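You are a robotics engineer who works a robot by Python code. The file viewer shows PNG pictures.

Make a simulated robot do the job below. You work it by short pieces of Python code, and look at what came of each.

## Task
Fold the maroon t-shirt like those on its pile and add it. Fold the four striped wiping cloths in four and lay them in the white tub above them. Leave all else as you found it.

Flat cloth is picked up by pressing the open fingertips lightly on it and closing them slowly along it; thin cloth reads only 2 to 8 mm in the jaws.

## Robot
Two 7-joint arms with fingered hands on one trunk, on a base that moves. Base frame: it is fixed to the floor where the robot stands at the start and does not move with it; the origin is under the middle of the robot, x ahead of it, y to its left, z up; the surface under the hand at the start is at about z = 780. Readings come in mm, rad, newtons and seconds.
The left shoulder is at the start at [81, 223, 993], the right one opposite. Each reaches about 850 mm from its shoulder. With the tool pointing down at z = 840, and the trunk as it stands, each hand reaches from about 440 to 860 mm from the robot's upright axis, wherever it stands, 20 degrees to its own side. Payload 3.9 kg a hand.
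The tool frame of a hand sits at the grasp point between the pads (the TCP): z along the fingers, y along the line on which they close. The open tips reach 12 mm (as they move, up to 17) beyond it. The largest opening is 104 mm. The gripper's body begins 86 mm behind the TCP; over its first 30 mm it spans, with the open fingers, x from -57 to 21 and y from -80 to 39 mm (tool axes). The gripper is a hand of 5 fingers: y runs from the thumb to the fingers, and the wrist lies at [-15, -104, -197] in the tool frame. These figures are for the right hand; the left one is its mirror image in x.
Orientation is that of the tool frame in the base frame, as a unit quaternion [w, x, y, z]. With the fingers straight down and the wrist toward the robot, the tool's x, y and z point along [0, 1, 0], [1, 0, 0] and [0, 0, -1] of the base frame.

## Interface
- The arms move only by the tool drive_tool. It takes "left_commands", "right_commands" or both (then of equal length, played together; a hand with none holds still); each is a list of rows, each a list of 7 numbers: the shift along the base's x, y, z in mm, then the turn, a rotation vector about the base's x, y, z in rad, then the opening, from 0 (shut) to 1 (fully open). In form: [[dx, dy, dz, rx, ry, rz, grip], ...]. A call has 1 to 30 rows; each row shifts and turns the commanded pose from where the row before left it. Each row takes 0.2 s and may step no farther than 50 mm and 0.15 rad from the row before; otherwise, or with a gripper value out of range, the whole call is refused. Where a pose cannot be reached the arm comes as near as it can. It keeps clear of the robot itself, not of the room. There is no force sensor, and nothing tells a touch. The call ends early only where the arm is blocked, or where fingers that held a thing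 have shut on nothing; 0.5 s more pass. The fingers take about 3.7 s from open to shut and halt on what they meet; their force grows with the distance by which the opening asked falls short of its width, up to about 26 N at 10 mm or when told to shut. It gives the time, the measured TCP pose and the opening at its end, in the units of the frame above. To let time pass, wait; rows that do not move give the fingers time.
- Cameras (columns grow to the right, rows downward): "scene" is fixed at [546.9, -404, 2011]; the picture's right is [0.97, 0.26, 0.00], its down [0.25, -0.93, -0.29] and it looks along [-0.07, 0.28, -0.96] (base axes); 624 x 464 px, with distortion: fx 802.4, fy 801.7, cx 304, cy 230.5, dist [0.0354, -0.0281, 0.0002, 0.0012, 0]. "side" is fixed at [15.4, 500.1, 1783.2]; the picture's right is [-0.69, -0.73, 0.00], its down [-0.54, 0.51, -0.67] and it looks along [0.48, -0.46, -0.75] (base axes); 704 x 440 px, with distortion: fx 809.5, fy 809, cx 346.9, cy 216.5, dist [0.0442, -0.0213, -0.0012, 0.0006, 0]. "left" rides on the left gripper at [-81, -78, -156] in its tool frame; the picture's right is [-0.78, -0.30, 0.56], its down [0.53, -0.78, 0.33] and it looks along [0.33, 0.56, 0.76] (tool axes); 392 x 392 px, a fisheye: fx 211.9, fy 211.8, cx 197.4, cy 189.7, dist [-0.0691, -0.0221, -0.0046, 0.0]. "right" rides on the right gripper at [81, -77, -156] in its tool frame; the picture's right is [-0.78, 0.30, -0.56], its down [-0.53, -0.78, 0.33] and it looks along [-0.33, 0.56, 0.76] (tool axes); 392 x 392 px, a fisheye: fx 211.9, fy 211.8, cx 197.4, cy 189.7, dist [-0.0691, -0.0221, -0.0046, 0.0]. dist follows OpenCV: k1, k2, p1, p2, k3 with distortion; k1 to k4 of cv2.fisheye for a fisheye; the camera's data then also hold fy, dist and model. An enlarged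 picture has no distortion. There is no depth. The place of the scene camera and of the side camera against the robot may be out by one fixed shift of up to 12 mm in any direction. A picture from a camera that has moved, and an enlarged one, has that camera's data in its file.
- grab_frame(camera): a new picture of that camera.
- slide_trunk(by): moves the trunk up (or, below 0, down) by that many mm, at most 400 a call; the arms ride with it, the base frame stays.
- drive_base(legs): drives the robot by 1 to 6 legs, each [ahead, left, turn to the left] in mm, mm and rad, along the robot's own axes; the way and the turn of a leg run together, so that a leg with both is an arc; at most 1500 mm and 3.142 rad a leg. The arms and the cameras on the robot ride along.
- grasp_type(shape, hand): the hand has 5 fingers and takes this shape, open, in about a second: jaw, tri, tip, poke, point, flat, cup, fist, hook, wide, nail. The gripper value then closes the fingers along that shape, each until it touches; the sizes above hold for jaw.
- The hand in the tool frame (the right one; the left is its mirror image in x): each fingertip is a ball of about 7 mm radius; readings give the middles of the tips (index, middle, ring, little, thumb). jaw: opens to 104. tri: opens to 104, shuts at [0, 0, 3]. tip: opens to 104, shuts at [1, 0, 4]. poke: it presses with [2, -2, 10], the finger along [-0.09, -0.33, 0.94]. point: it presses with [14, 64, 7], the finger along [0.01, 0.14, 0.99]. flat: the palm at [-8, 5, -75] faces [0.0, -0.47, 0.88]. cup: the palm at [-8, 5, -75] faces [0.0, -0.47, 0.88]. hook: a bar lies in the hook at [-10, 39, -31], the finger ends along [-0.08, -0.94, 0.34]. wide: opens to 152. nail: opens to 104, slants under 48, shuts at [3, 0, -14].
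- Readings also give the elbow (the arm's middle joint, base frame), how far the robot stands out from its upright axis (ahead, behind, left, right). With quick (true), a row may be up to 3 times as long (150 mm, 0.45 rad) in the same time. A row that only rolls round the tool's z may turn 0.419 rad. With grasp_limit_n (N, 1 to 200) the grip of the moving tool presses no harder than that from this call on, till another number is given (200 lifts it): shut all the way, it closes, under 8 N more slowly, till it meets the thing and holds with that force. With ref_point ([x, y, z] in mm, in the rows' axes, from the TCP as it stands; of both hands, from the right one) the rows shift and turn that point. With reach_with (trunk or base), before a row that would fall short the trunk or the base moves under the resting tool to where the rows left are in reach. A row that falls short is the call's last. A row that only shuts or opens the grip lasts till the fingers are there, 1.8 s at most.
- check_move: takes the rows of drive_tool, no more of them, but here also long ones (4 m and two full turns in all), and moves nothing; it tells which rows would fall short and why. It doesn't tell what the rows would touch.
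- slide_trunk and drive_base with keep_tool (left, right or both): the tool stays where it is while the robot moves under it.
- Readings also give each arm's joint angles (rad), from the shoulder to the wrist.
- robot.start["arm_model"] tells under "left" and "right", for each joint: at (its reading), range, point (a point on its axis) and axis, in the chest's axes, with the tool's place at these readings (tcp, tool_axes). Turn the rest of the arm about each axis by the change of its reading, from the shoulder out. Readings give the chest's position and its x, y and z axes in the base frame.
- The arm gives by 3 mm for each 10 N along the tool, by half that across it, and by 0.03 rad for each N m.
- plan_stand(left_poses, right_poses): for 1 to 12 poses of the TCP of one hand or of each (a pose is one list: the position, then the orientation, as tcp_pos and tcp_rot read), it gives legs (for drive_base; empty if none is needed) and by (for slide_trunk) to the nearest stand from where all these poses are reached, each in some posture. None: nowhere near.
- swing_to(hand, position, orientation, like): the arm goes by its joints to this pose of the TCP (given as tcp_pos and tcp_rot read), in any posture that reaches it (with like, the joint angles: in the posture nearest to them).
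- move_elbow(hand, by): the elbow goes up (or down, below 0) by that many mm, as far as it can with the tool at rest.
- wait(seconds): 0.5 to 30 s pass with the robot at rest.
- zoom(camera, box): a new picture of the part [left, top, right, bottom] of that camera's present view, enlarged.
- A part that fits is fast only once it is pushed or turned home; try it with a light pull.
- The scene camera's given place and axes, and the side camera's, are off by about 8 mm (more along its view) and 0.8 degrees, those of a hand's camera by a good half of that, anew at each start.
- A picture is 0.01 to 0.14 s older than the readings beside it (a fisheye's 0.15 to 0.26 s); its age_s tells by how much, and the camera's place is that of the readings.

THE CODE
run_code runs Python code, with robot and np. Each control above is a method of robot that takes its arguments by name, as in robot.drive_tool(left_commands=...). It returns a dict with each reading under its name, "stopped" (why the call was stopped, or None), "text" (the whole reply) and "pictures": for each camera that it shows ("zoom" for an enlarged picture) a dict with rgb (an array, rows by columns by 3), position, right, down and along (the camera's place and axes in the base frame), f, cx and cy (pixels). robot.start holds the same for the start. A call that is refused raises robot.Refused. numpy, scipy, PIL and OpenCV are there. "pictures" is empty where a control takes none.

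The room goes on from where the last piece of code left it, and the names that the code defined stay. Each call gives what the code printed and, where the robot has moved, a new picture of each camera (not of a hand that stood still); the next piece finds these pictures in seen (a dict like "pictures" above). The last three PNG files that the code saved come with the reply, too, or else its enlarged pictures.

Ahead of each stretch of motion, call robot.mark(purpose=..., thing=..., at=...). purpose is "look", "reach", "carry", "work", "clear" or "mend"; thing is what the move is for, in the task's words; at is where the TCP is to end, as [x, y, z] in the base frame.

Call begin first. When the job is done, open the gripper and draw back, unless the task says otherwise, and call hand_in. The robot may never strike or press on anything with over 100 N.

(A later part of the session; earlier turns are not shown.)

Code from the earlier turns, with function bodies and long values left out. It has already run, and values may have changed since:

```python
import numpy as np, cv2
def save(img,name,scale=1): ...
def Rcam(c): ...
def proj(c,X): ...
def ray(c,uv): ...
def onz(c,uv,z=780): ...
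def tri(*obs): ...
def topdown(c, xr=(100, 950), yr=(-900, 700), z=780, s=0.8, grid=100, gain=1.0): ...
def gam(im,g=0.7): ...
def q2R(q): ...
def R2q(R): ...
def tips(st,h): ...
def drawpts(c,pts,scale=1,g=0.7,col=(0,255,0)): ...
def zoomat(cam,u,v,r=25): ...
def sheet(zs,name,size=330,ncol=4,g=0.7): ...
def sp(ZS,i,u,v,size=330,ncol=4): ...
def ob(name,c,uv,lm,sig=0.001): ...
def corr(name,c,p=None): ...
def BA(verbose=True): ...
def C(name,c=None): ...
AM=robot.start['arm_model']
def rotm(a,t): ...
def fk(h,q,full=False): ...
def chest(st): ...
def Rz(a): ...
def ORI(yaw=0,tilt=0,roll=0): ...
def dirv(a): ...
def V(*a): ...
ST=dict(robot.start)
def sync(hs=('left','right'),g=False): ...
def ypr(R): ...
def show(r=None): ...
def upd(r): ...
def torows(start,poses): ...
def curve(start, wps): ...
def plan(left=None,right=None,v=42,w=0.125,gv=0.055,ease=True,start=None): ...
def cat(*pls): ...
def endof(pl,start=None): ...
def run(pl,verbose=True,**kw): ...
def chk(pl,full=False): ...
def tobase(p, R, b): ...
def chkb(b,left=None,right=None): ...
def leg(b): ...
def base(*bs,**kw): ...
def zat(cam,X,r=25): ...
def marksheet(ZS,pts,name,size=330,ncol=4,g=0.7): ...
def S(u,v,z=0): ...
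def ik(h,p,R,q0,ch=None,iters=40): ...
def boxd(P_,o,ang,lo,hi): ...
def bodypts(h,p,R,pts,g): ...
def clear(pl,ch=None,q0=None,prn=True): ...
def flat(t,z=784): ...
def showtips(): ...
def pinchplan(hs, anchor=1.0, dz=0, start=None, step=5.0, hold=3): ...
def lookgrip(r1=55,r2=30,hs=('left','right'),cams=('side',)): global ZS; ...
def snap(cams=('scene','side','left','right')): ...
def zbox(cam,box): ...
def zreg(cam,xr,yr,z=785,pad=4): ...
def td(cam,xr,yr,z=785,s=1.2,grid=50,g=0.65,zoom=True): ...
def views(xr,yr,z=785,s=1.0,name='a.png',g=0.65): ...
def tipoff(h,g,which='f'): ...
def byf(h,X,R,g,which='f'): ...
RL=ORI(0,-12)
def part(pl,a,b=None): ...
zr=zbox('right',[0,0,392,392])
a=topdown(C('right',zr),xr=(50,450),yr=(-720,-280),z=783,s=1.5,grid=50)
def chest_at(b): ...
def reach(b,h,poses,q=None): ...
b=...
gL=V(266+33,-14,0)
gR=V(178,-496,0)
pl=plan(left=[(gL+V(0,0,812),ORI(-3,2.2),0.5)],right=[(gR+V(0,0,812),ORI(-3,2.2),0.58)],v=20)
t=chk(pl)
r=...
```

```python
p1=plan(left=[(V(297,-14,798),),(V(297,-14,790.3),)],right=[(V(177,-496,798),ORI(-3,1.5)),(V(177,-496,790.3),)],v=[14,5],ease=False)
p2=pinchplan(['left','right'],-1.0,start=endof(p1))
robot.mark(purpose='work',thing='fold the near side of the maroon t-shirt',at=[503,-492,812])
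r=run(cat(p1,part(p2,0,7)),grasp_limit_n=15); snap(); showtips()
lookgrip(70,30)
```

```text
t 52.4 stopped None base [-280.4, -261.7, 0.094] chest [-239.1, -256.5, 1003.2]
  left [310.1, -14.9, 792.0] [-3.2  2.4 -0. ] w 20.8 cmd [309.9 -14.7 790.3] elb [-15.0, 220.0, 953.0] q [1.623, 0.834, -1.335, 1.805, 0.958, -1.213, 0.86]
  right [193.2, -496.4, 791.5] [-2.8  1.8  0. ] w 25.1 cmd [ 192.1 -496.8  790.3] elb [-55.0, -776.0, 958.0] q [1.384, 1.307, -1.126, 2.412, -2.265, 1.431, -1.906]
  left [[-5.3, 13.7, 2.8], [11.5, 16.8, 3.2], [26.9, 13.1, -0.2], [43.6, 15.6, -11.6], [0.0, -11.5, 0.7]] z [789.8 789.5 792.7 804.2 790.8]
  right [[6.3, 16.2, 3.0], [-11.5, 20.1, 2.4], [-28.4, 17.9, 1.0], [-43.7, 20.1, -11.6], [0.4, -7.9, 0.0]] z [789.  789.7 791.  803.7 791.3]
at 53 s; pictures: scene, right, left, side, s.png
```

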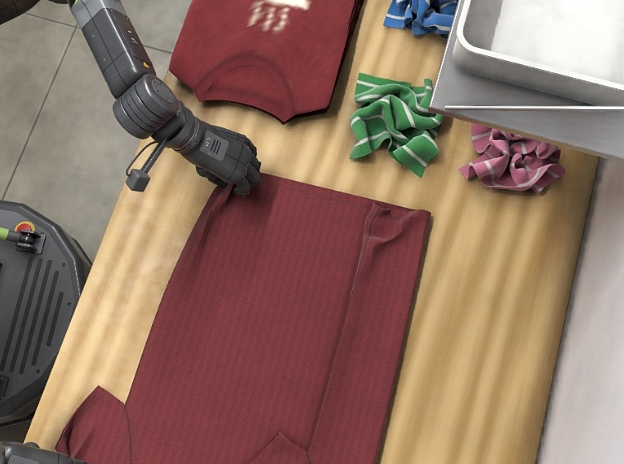

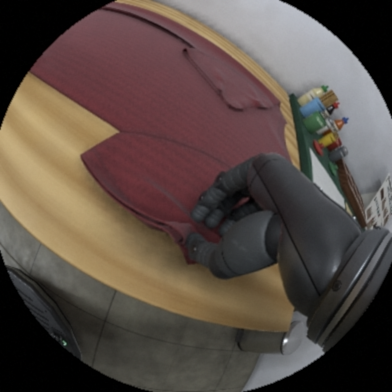

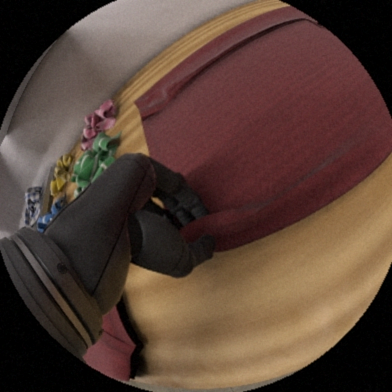

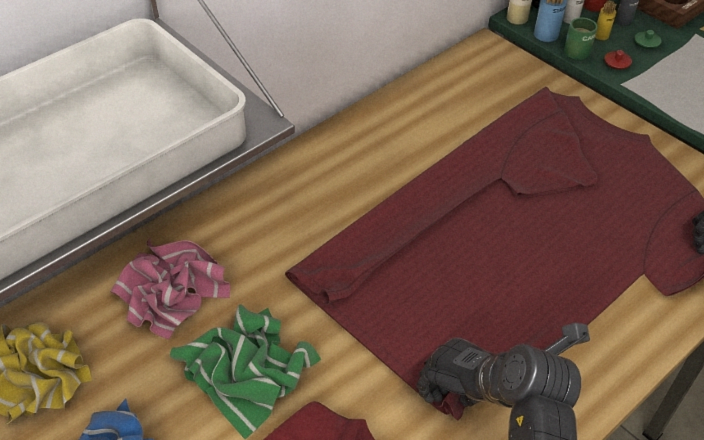

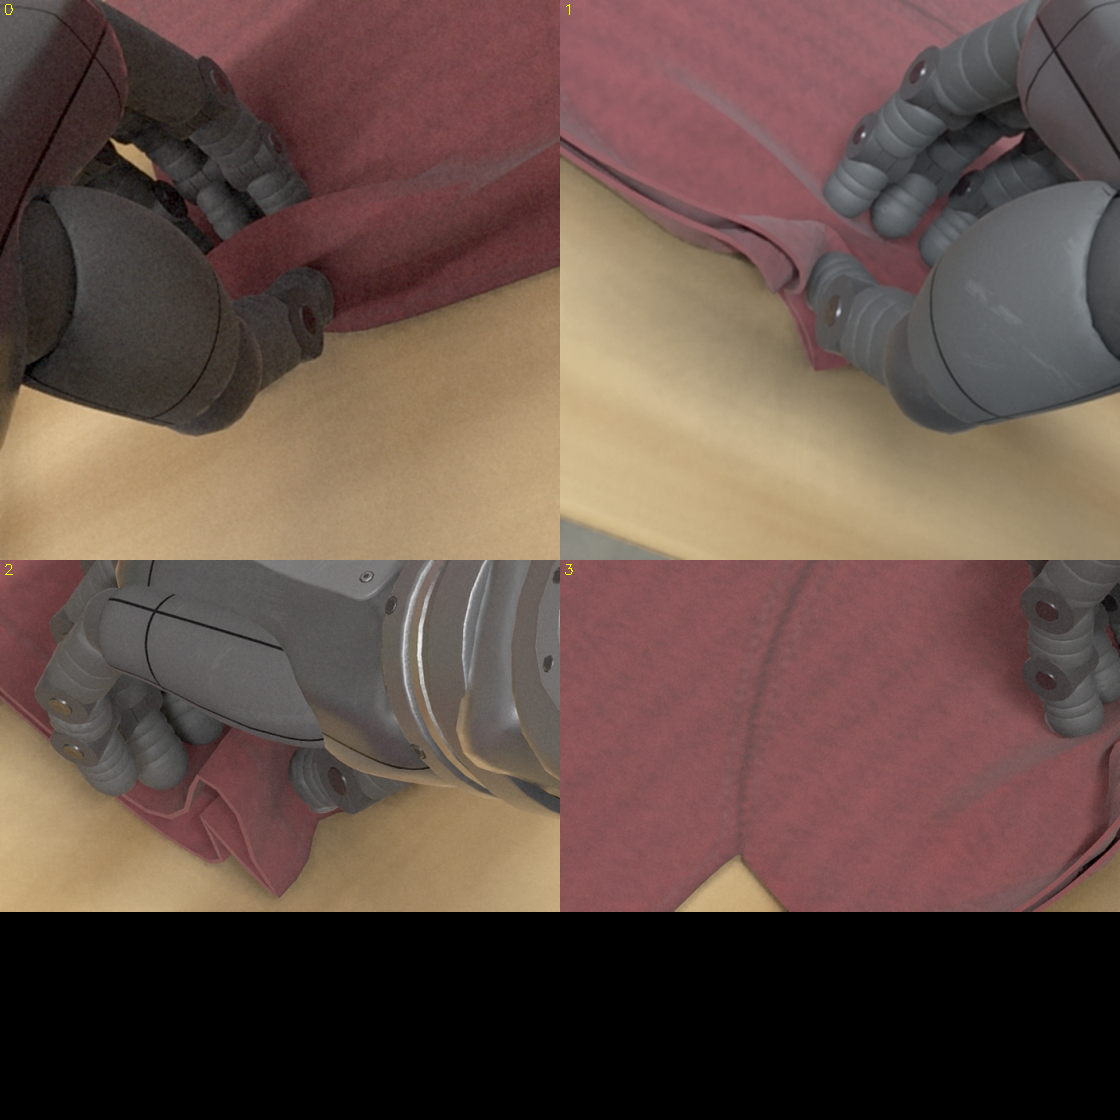

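```python
p3=part(p2,7)
p4=plan(left=[(V(328,-15,820),)],right=[(V(213,-496,828),)],v=13,ease=False,start=endof(p3))
r=run(cat(p3,p4)); snap(); showtips()
lookgrip(70,30)
```

```text
t 55.7 stopped None base [-280.4, -261.7, 0.094] chest [-237.9, -256.4, 1002.6]
  left [327.5, -15.0, 820.2] [-3.2  2.   0.1] w 6.8 cmd [328. -15. 820.] elb [-3.0, 212.0, 968.0] q [1.695, 0.794, -1.33, 1.73, 1.025, -1.243, 0.81]
  right [213.3, -495.8, 827.8] [-2.8  1.5  0.1] w 8.4 cmd [ 213. -496.  828.] elb [-37.0, -768.0, 962.0] q [1.473, 1.255, -1.063, 2.339, -2.15, 1.506, -1.981]
  left [[-5.2, 9.6, 4.0], [10.4, 10.0, 3.4], [27.0, 6.7, 0.2], [42.7, 7.5, -12.9], [-0.6, -6.5, 0.5]] z [816.5 817.2 820.3 833.5 819.5]
  right [[5.1, 12.2, 4.0], [-10.8, 9.8, 3.4], [-26.4, 8.2, 0.7], [-41.9, 9.7, -12.4], [0.6, -2.3, -0.7]] z [824.1 824.6 827.3 840.4 828.4]
at 56 s; pictures: scene, right, left, side, s.png
```

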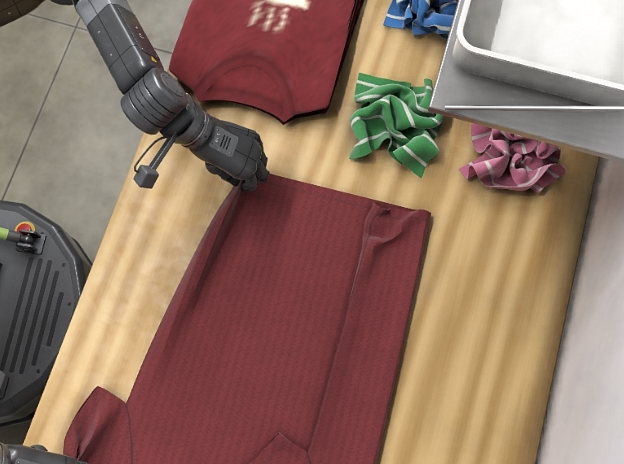

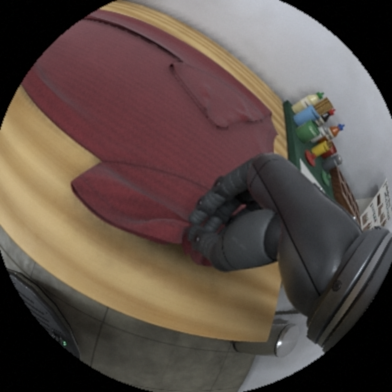

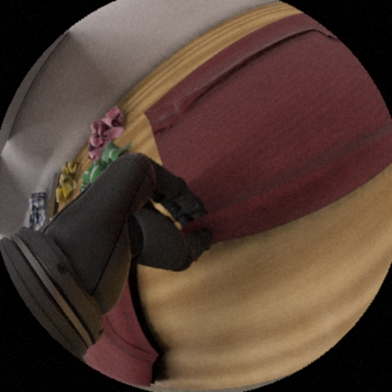

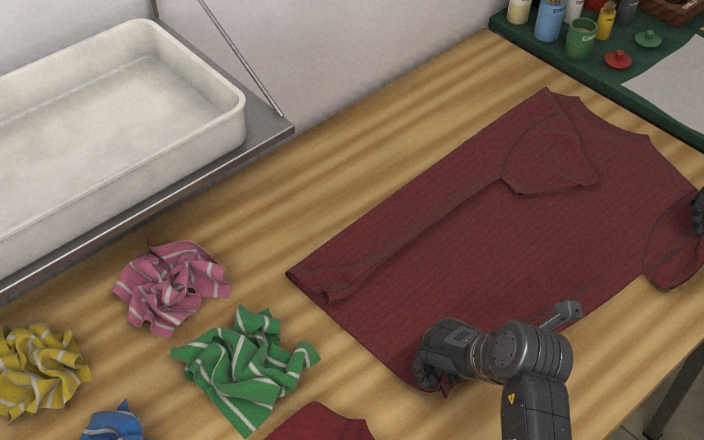

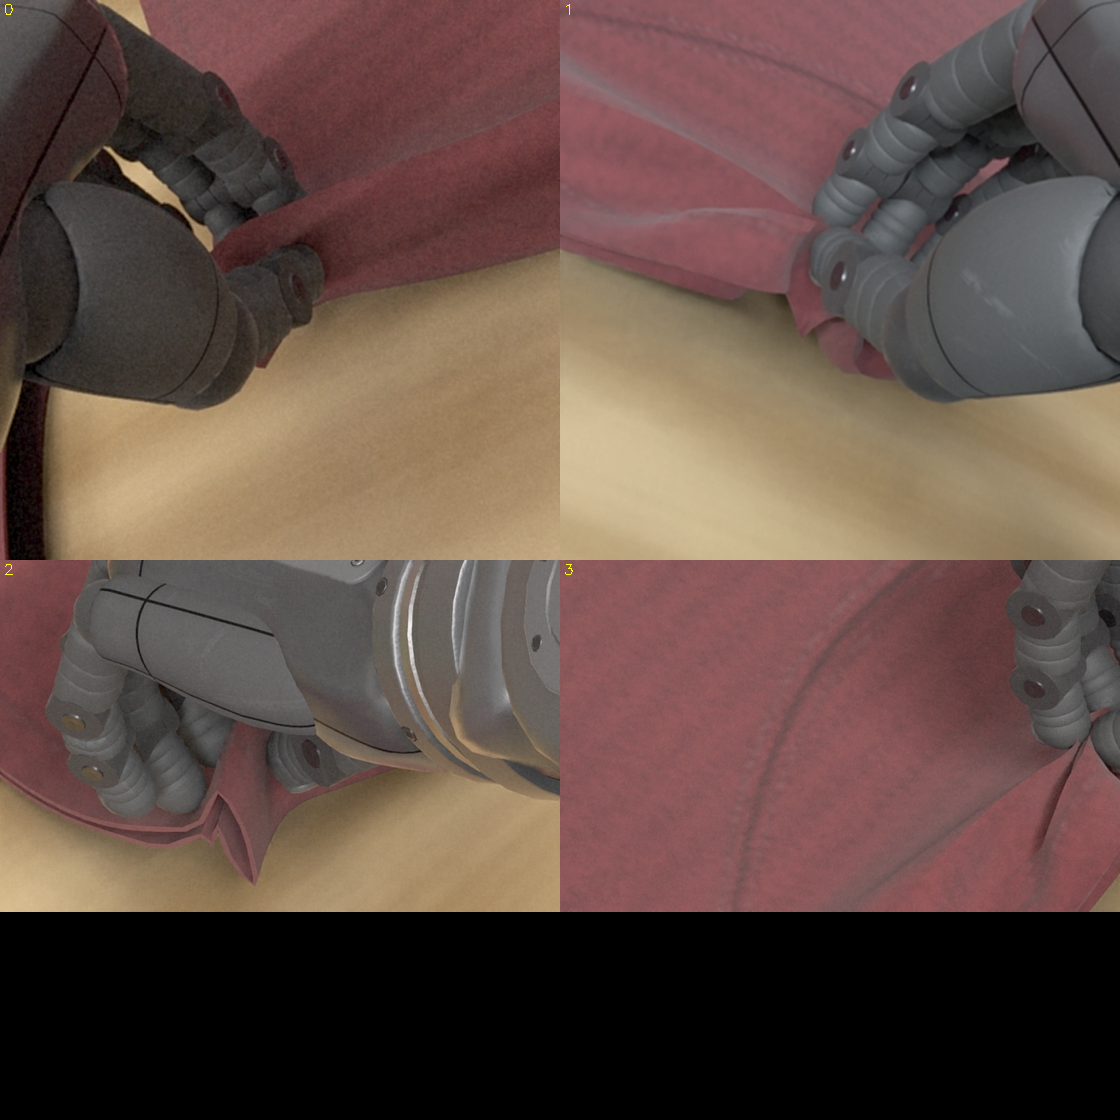

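```python
pl=plan(left=[(V(340,-14,836),ORI(-2,0)),(V(360,-13,846),ORI(0,-3)),(V(382,-12,834),ORI(0,-8)),(V(392,-12,808),ORI(0,-12))],
        right=[(V(268,-497,888),ORI(-2,0)),(V(358,-498,925),ORI(0,-2)),(V(450,-498,880),ORI(0,-5)),(V(499,-498,818),ORI(0,-6))],v=26)
clear(pl); t=chk(pl); print(t[:200])
if t.startswith('every'):
    r=run(pl); snap(); views((200,800),(-720,80),s=0.9)
```

```text
left shelf,tub,wall,table,-ep,-er min [203.27 226.63 422.59 112.87  -0.25  -0.  ] at [14 14 14 14  9  1] of 15 q [ 1.76  0.49 -1.34  1.12  1.22 -1.34  0.52]
right shelf,tub,wall,table,-ep,-er min [462.05 510.4  306.82 117.12  -0.03  -0.  ] at [13 12 14  0 13 13] of 15 q [ 1.71  0.5  -1.12  0.77 -2.1   1.26 -2.82]
every row is in reach
left fingertips at the last pose, as now bent (base frame): [[401.0, -17.0, 802.0], [401.0, -1.0, 803.0], [398.0, 15.0, 806.0], [401.0, 31.0, 818.0], [386.0, -13.0, 808.0]]
right
t 59.7 stopped None base [-280.4, -261.7, 0.094] chest [-236.6, -256.1, 1003.2]
  left [392.0, -11.4, 807.4] [ -0.1 -11.8  -0.2] w 6.5 cmd [392. -12. 808.] elb [58.0, 138.0, 977.0] q [1.745, 0.501, -1.319, 1.145, 1.203, -1.354, 0.534]
  right [500.0, -497.5, 817.5] [-0.2 -5.9  0.2] w 7.8 cmd [ 499. -498.  818.] elb [125.0, -592.0, 972.0] q [1.716, 0.517, -1.14, 0.808, -2.08, 1.258, -2.796]
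at 62 s; pictures: scene, right, left, side, a.png
```

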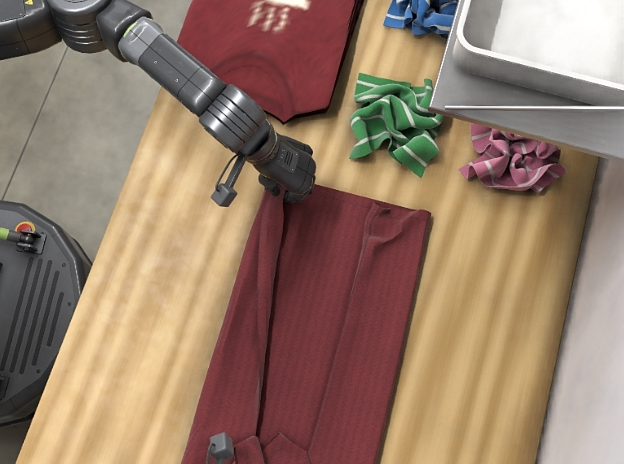

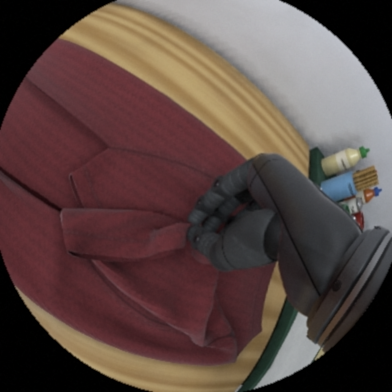

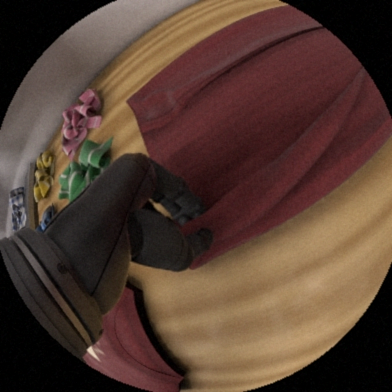

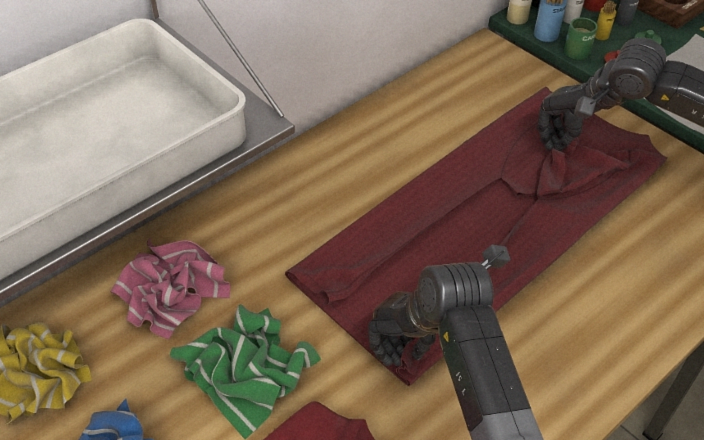

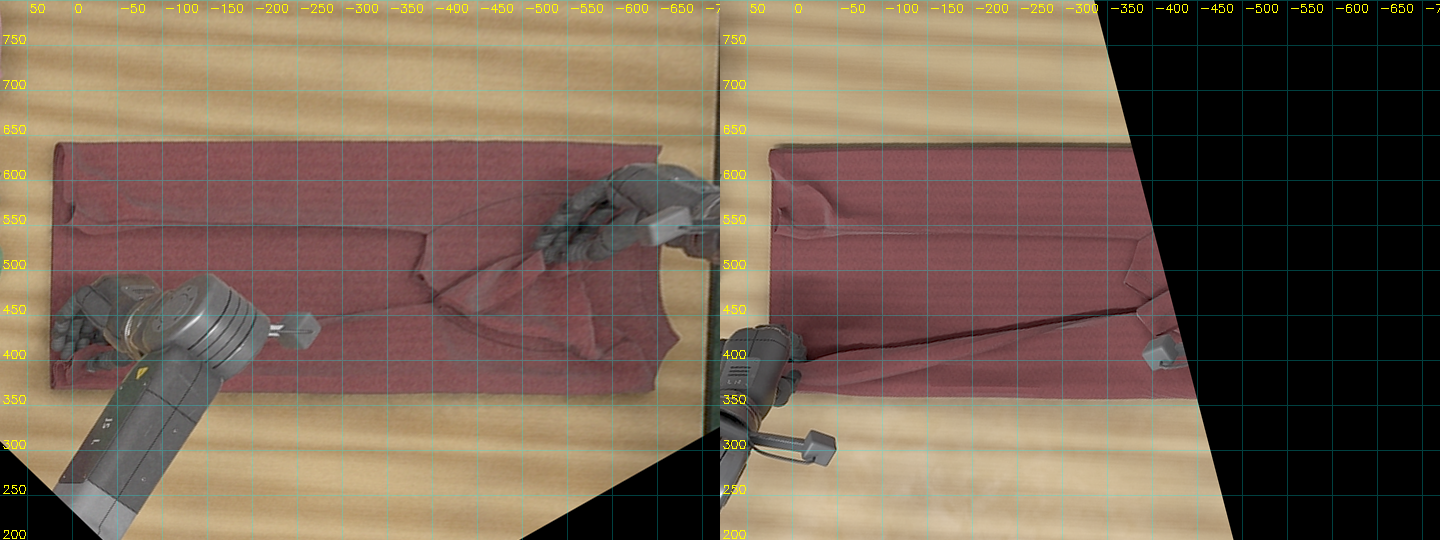

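```python
robot.mark(purpose='work',thing='smooth the near flap of the maroon t-shirt',at=[610,-497,820])
RL=ORI(0,14); RR=ORI(0,20)
pl=plan(left=[byf('left',(386,-12,806),ORI(0,0),0.22,'t'),byf('left',(392,-12,801),RL,0.45,'t')],
        right=[byf('right',(494,-498,815),ORI(0,6),0.22,'t'),byf('right',(496,-498,808),RR,0.45,'t')],ease=False)
r=run(pl); snap(); showtips(); views((300,700),(-720,80),s=0.9)
lookgrip(80,40)
```

```text
t 64.5 stopped None base [-280.4, -261.7, 0.094] chest [-236.8, -256.2, 1003.0]
  left [422.1, -11.4, 811.4] [ 0.  14.  -0.1] w 46.8 cmd [422.2 -12.  811.8] elb [25.0, 180.0, 950.0] q [1.641, 0.663, -1.337, 1.473, 0.794, -1.011, 0.841]
  right [526.0, -498.0, 821.3] [-0.1 20.2 -0.1] w 45.6 cmd [ 524.9 -498.   821.9] elb [89.0, -651.0, 933.0] q [1.552, 0.714, -1.152, 1.225, -2.442, 0.888, -2.423]
  left [[-6.0, 30.8, 3.8], [11.5, 30.8, 2.8], [26.5, 31.2, 0.2], [43.4, 33.6, -11.1], [0.1, -30.5, 2.9]] z [815.2 816.1 818.7 830.3 801.2]
  right [[6.2, 30.0, 4.1], [-11.4, 29.5, 3.7], [-27.1, 31.1, -0.3], [-42.6, 32.0, -12.0], [0.4, -30.4, 2.6]] z [827.8 828.  832.4 843.7 808.4]
at 65 s; pictures: scene, right, left, side, a.png, s.png
```

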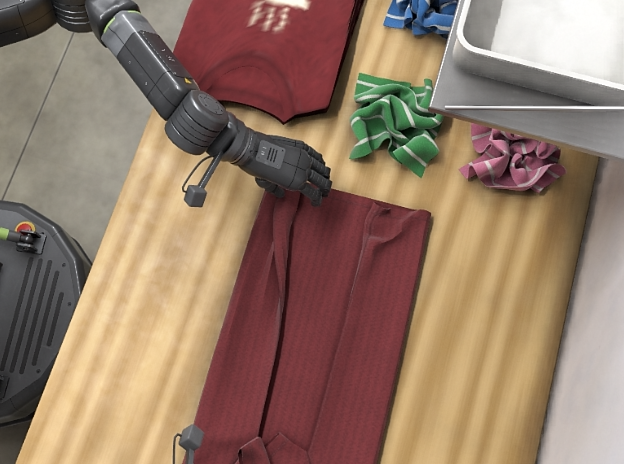

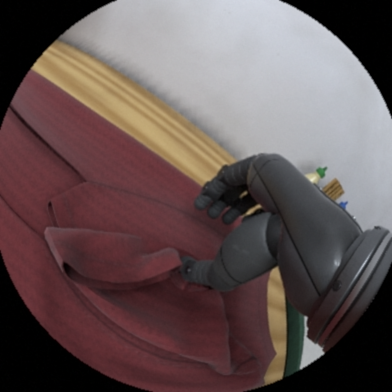

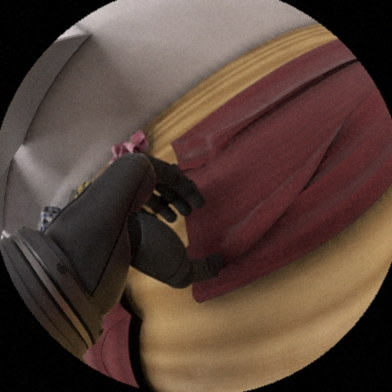

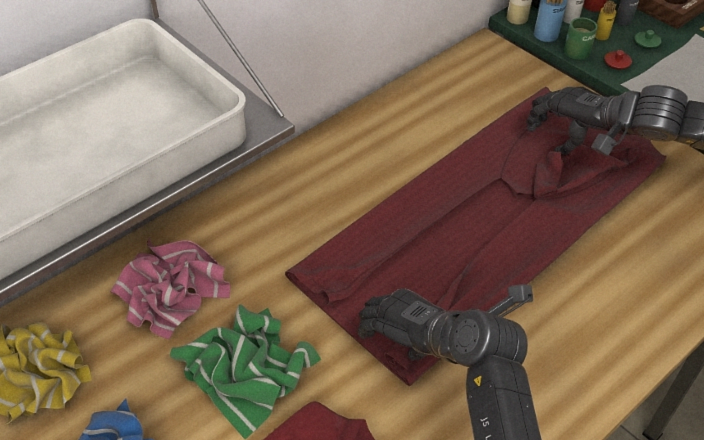

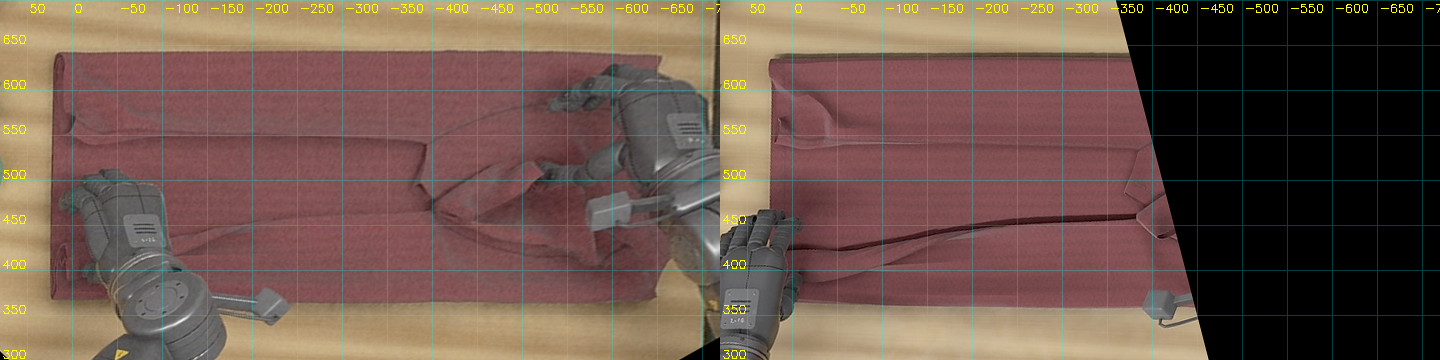

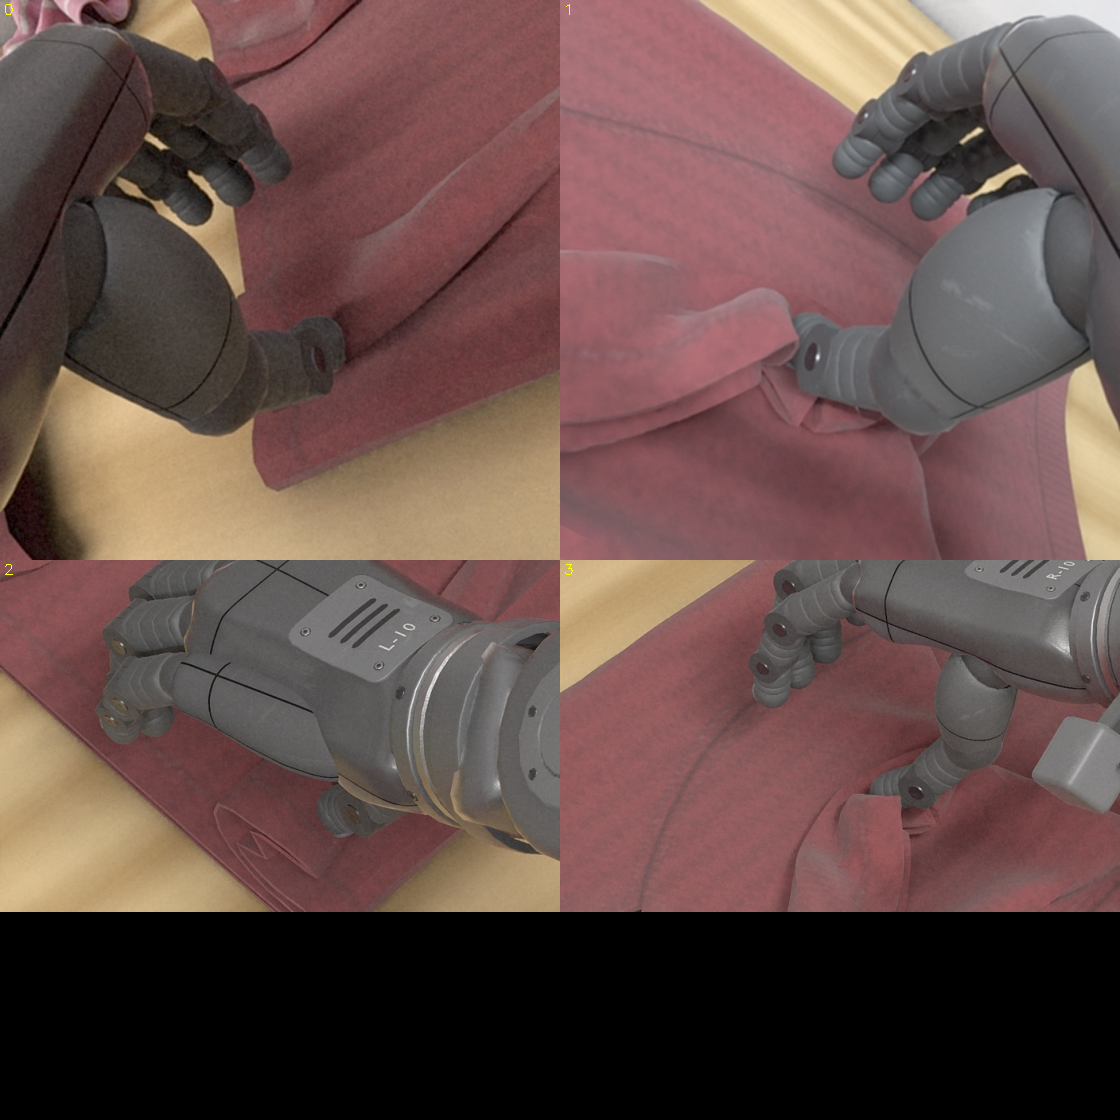

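```python
pl=plan(left=[byf('left',(402,-12,798.5),RL,0.45,'t'),byf('left',(440,-12,797.5),RL,0.45,'t'),byf('left',(476,-12,797),RL,0.45,'t')],
        right=[byf('right',(508,-497,804),RR,0.45,'t'),byf('right',(550,-497,802),ORI(0,22),0.45,'t'),byf('right',(590,-497,802),ORI(0,24),0.45,'t')],v=15,ease=False)
t=chk(pl); print(t[:200])
if t.startswith('every'):
    r=run(pl); snap(); views((300,700),(-720,80),s=0.9); lookgrip(80,40)
```

```text
every row is in reach
left fingertips at the last pose, as now bent (base frame): [[536.0, -18.0, 811.0], [537.0, -1.0, 812.0], [536.0, 15.0, 815.0], [535.0, 31.0, 827.0], [477.0, -12.0, 797.0]]
right
t 67.1 stopped None base [-280.4, -261.7, 0.094] chest [-236.0, -256.1, 1002.5]
  left [506.2, -12.0, 806.9] [ 0.  13.9 -0.1] w 47.7 cmd [506.2 -12.  807.8] elb [71.0, 112.0, 957.0] q [1.688, 0.412, -1.337, 0.96, 0.923, -0.852, 0.585]
  right [619.2, -496.3, 817.0] [ 0.2 23.9  0. ] w 45.6 cmd [ 617.8 -497.   817.9] elb [138.0, -542.0, 955.0] q [1.672, 0.358, -1.14, 0.461, -2.227, 0.562, -2.847]
at 67 s; pictures: scene, right, left, side, a.png, s.png
```

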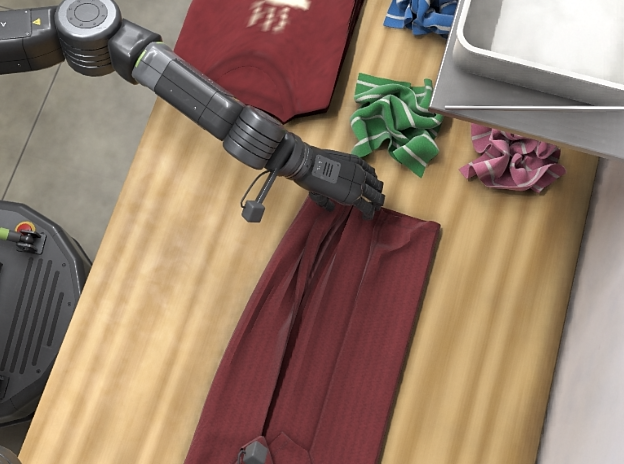

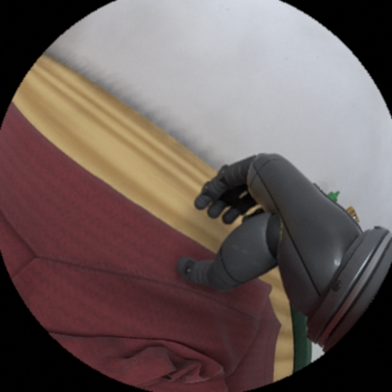

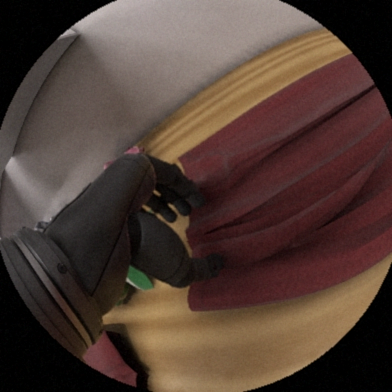

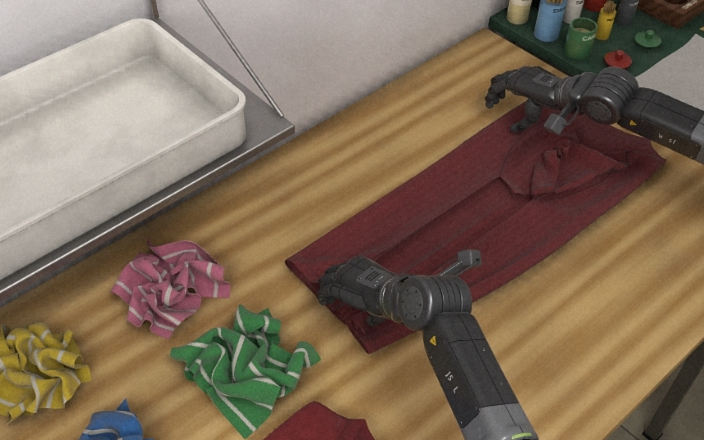

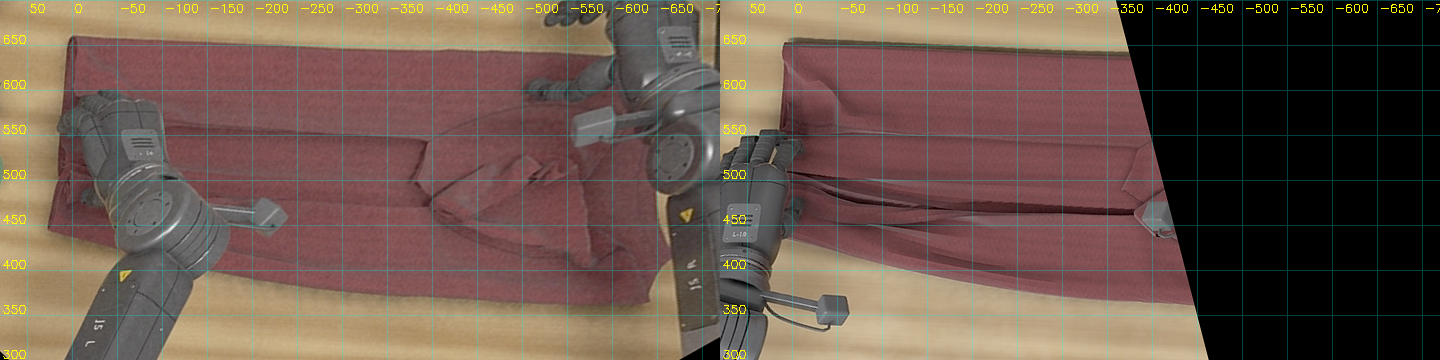

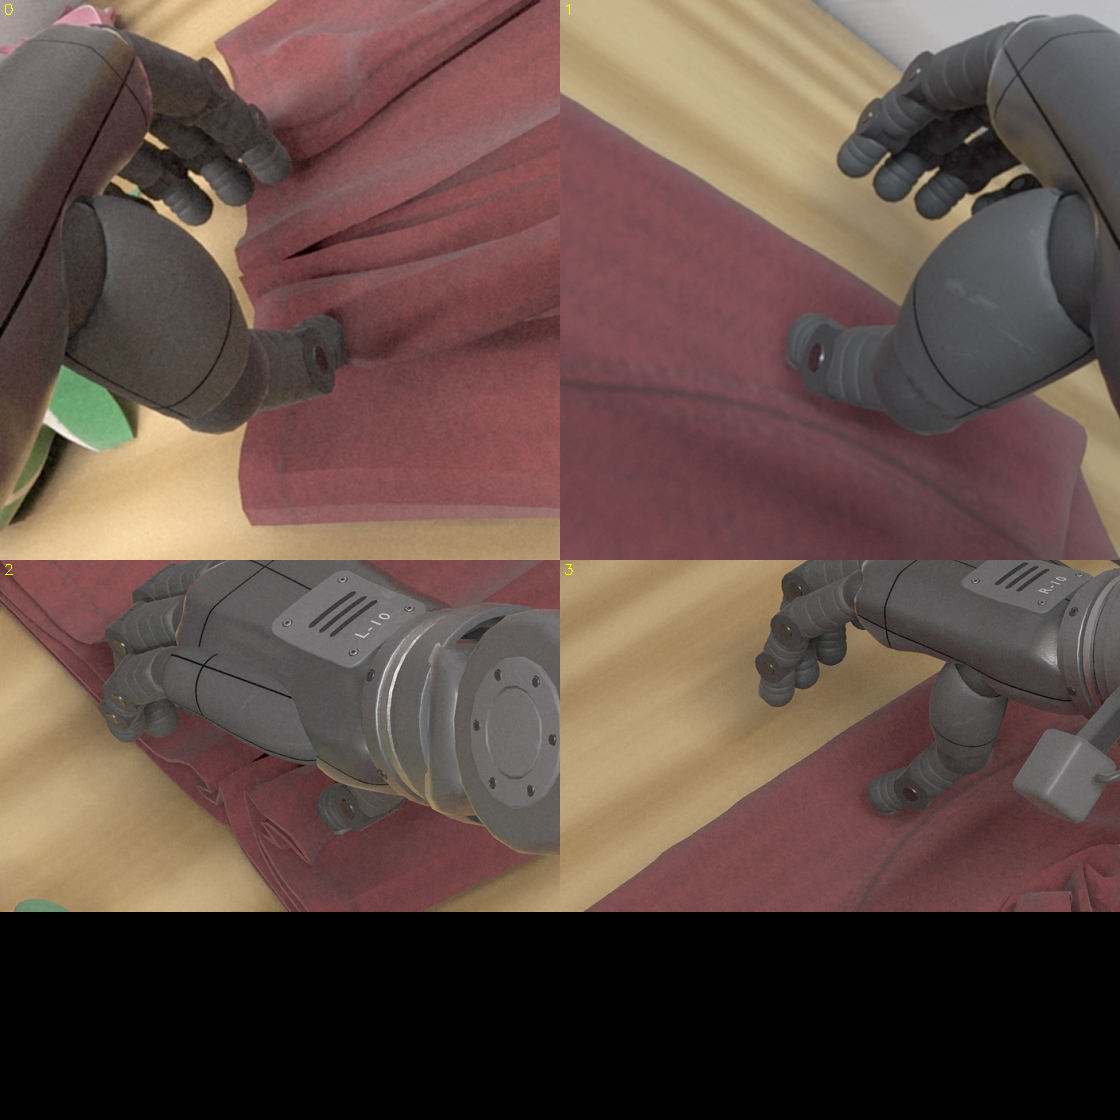

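```python
robot.mark(purpose='mend',thing='near hem corner of the maroon t-shirt',at=[425,-12,808])
pl=plan(left=[byf('left',(440,-12,797),RL,0.45,'t'),byf('left',(400,-12,797),RL,0.45,'t')],
        right=[(V(570,-495,868),ORI(0,12)),(V(500,-492,880),ORI(0,0))],v=[22,22],ease=False)
r=run(pl); snap(); views((300,700),(-720,80),s=0.9); 
ZS=[zat('left',ST['left_tcp_pos'],80),zat('right',V(470,-480,800),70),zat('side',V(420,0,790),50),zat('side',V(470,-500,800),60)]
sheet(ZS,'s.png',size=640,ncol=2,g=0.6)
```

```text
t 69.0 stopped None base [-280.4, -261.7, 0.094] chest [-236.8, -256.1, 1003.1]
  left [429.6, -11.7, 807.3] [ 0.  14.  -0.1] w 47.1 cmd [430.2 -12.  807.8] elb [29.0, 176.0, 950.0] q [1.642, 0.644, -1.346, 1.435, 0.798, -0.99, 0.834]
  right [499.1, -491.6, 878.8] [0.  0.2 0. ] w 45.6 cmd [ 500. -492.  880.] elb [118.0, -610.0, 994.0] q [1.791, 0.578, -1.164, 0.956, -2.093, 1.276, -2.712]
at 69 s; pictures: scene, right, left, side, a.png, s.png
```

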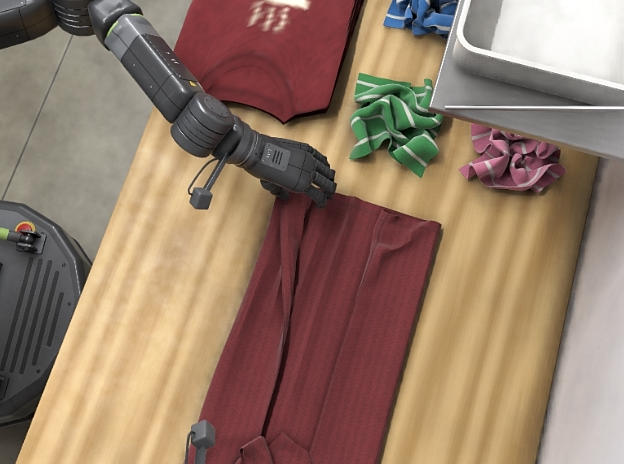

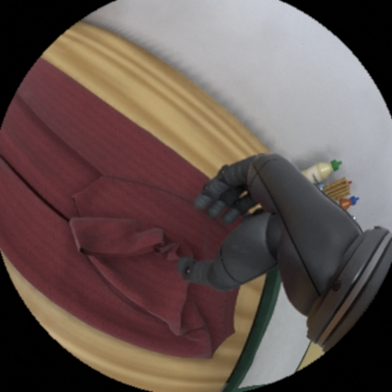

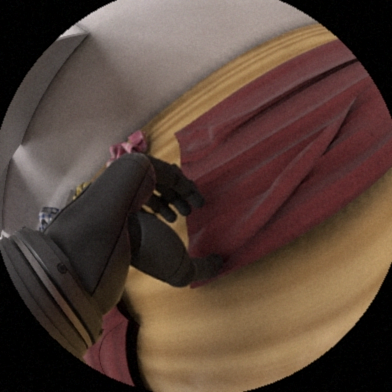

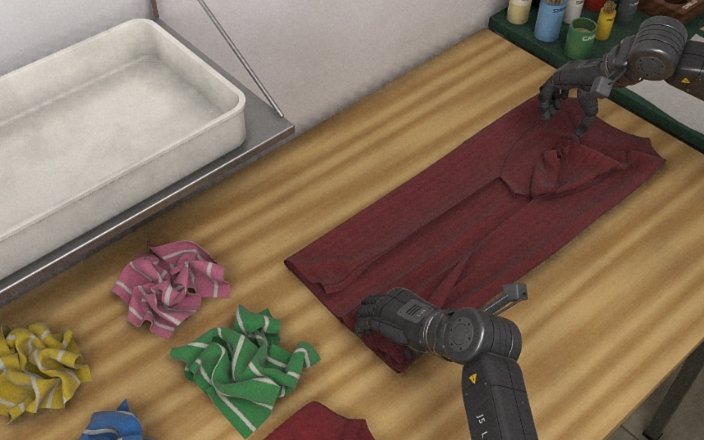

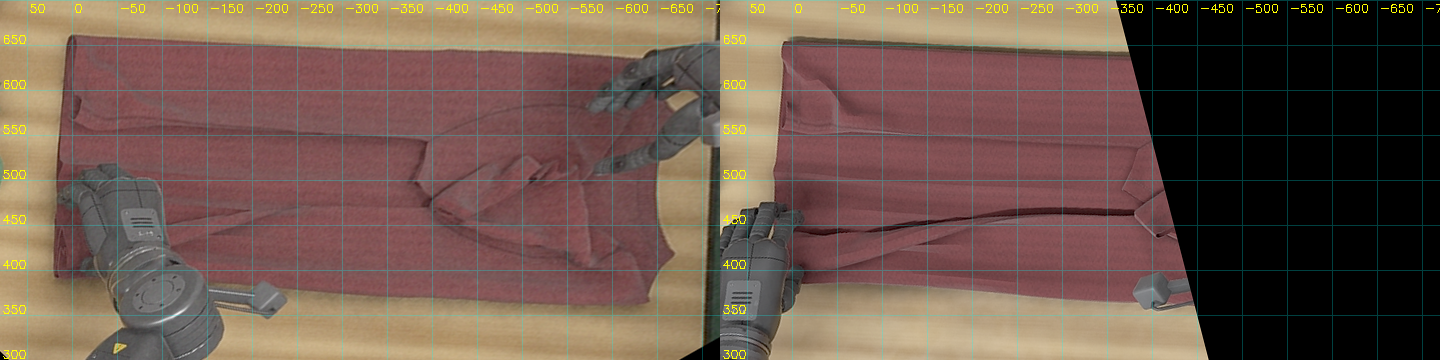

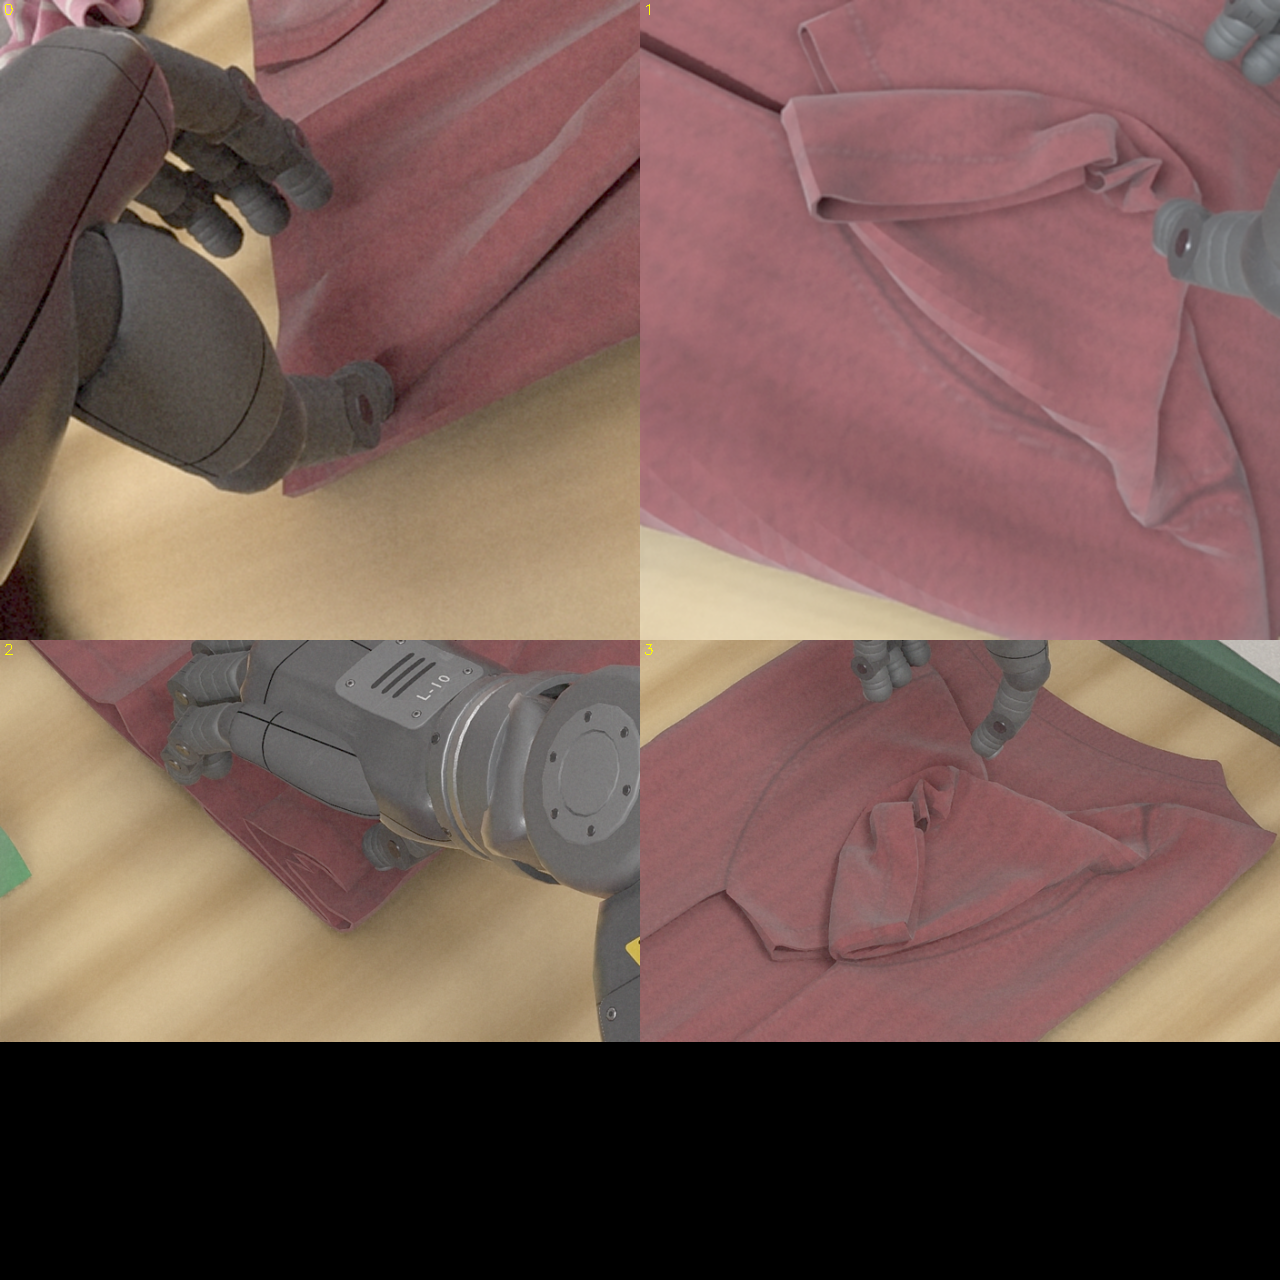

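```python
def T2(ZS,*a,size=640,ncol=2):
    obs=[]
    for i,u,v in a:
        z,uv=sp(ZS,i,u,v,size,ncol); obs.append((C(z['cam'],z),uv))
    return tri(*obs)
print('A',T2(ZS,(1,818,213),(3,908,941)))
print('B',T2(ZS,(1,1112,160),(3,912,803)))
print('armpit fold',T2(ZS,(1,785,105),(3,833,955)))
print('Z corner',T2(ZS,(1,1148,525),(3,1143,858)))
print('far cuff corner',T2(ZS,(1,801,24),(3,772,952)))
print('crumple tip',T2(ZS,(1,1160,158),(3,957,769)))
print('hem near corner',T2(ZS,(0,287,495),(2,347,930)))
```

```text
A (array([ 439.7, -409.2,  812.4]), [1.3, 1.3])
B (array([ 494.6, -486.6,  818.3]), [2.1, 2.1])
armpit fold (array([ 464.3, -382.7,  802.7]), [1.2, 1.2])
Z corner (array([ 393.3, -551.5,  809.1]), [2.6, 2.6])
far cuff corner (array([ 491.4, -369.7,  793.9]), [0.9, 0.9])
crumple tip (array([ 485.5, -491.9,  850.1]), [5.1, 5.1])
hem near corner (array([387.4,  21. , 790.9]), [1.4, 1.4])
at 69 s; pictures: none, as the robot has not moved
```

```python
a=zbox('scene',[0,130,240,464]); save(gam(a['rgb'],0.55),'a.png',1.5)
b=zbox('side',[560,290,704,440]); save(gam(b['rgb'],0.55),'b.png',1.0)
zl=zbox('left',[0,0,392,392]); zr=zbox('right',[0,0,392,392])
save(gam(np.hstack([zl['rgb'],zr['rgb']]),0.6),'c.png',1.8)
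for z in (150,250,350): print(z,[onz(C('scene'),uv,z).round()[:2] for uv in [(15,203),(60,225),(90,262),(45,410),(10,425)]])
print('leg',onz(C('side'),(650,436),0).round(),onz(C('side'),(690,365),700).round(),onz(C('side'),(660,436),400).round())
```

```text
150 [array([-314.,   19.]), array([-188.,   -7.]), array([-87., -77.]), array([ -73., -432.]), array([-138., -483.])]
250 [array([-268.,   -3.]), array([-149.,  -28.]), array([-53., -95.]), array([ -40., -431.]), array([-102., -479.])]
350 [array([-222.,  -26.]), array([-110.,  -50.]), array([ -19., -113.]), array([  -7., -430.]), array([ -65., -475.])]
leg [ 162. -663.    0.] [ 124. -358.  700.] [ 115. -417.  400.]
at 69 s; pictures: a.png, b.png, c.png
```

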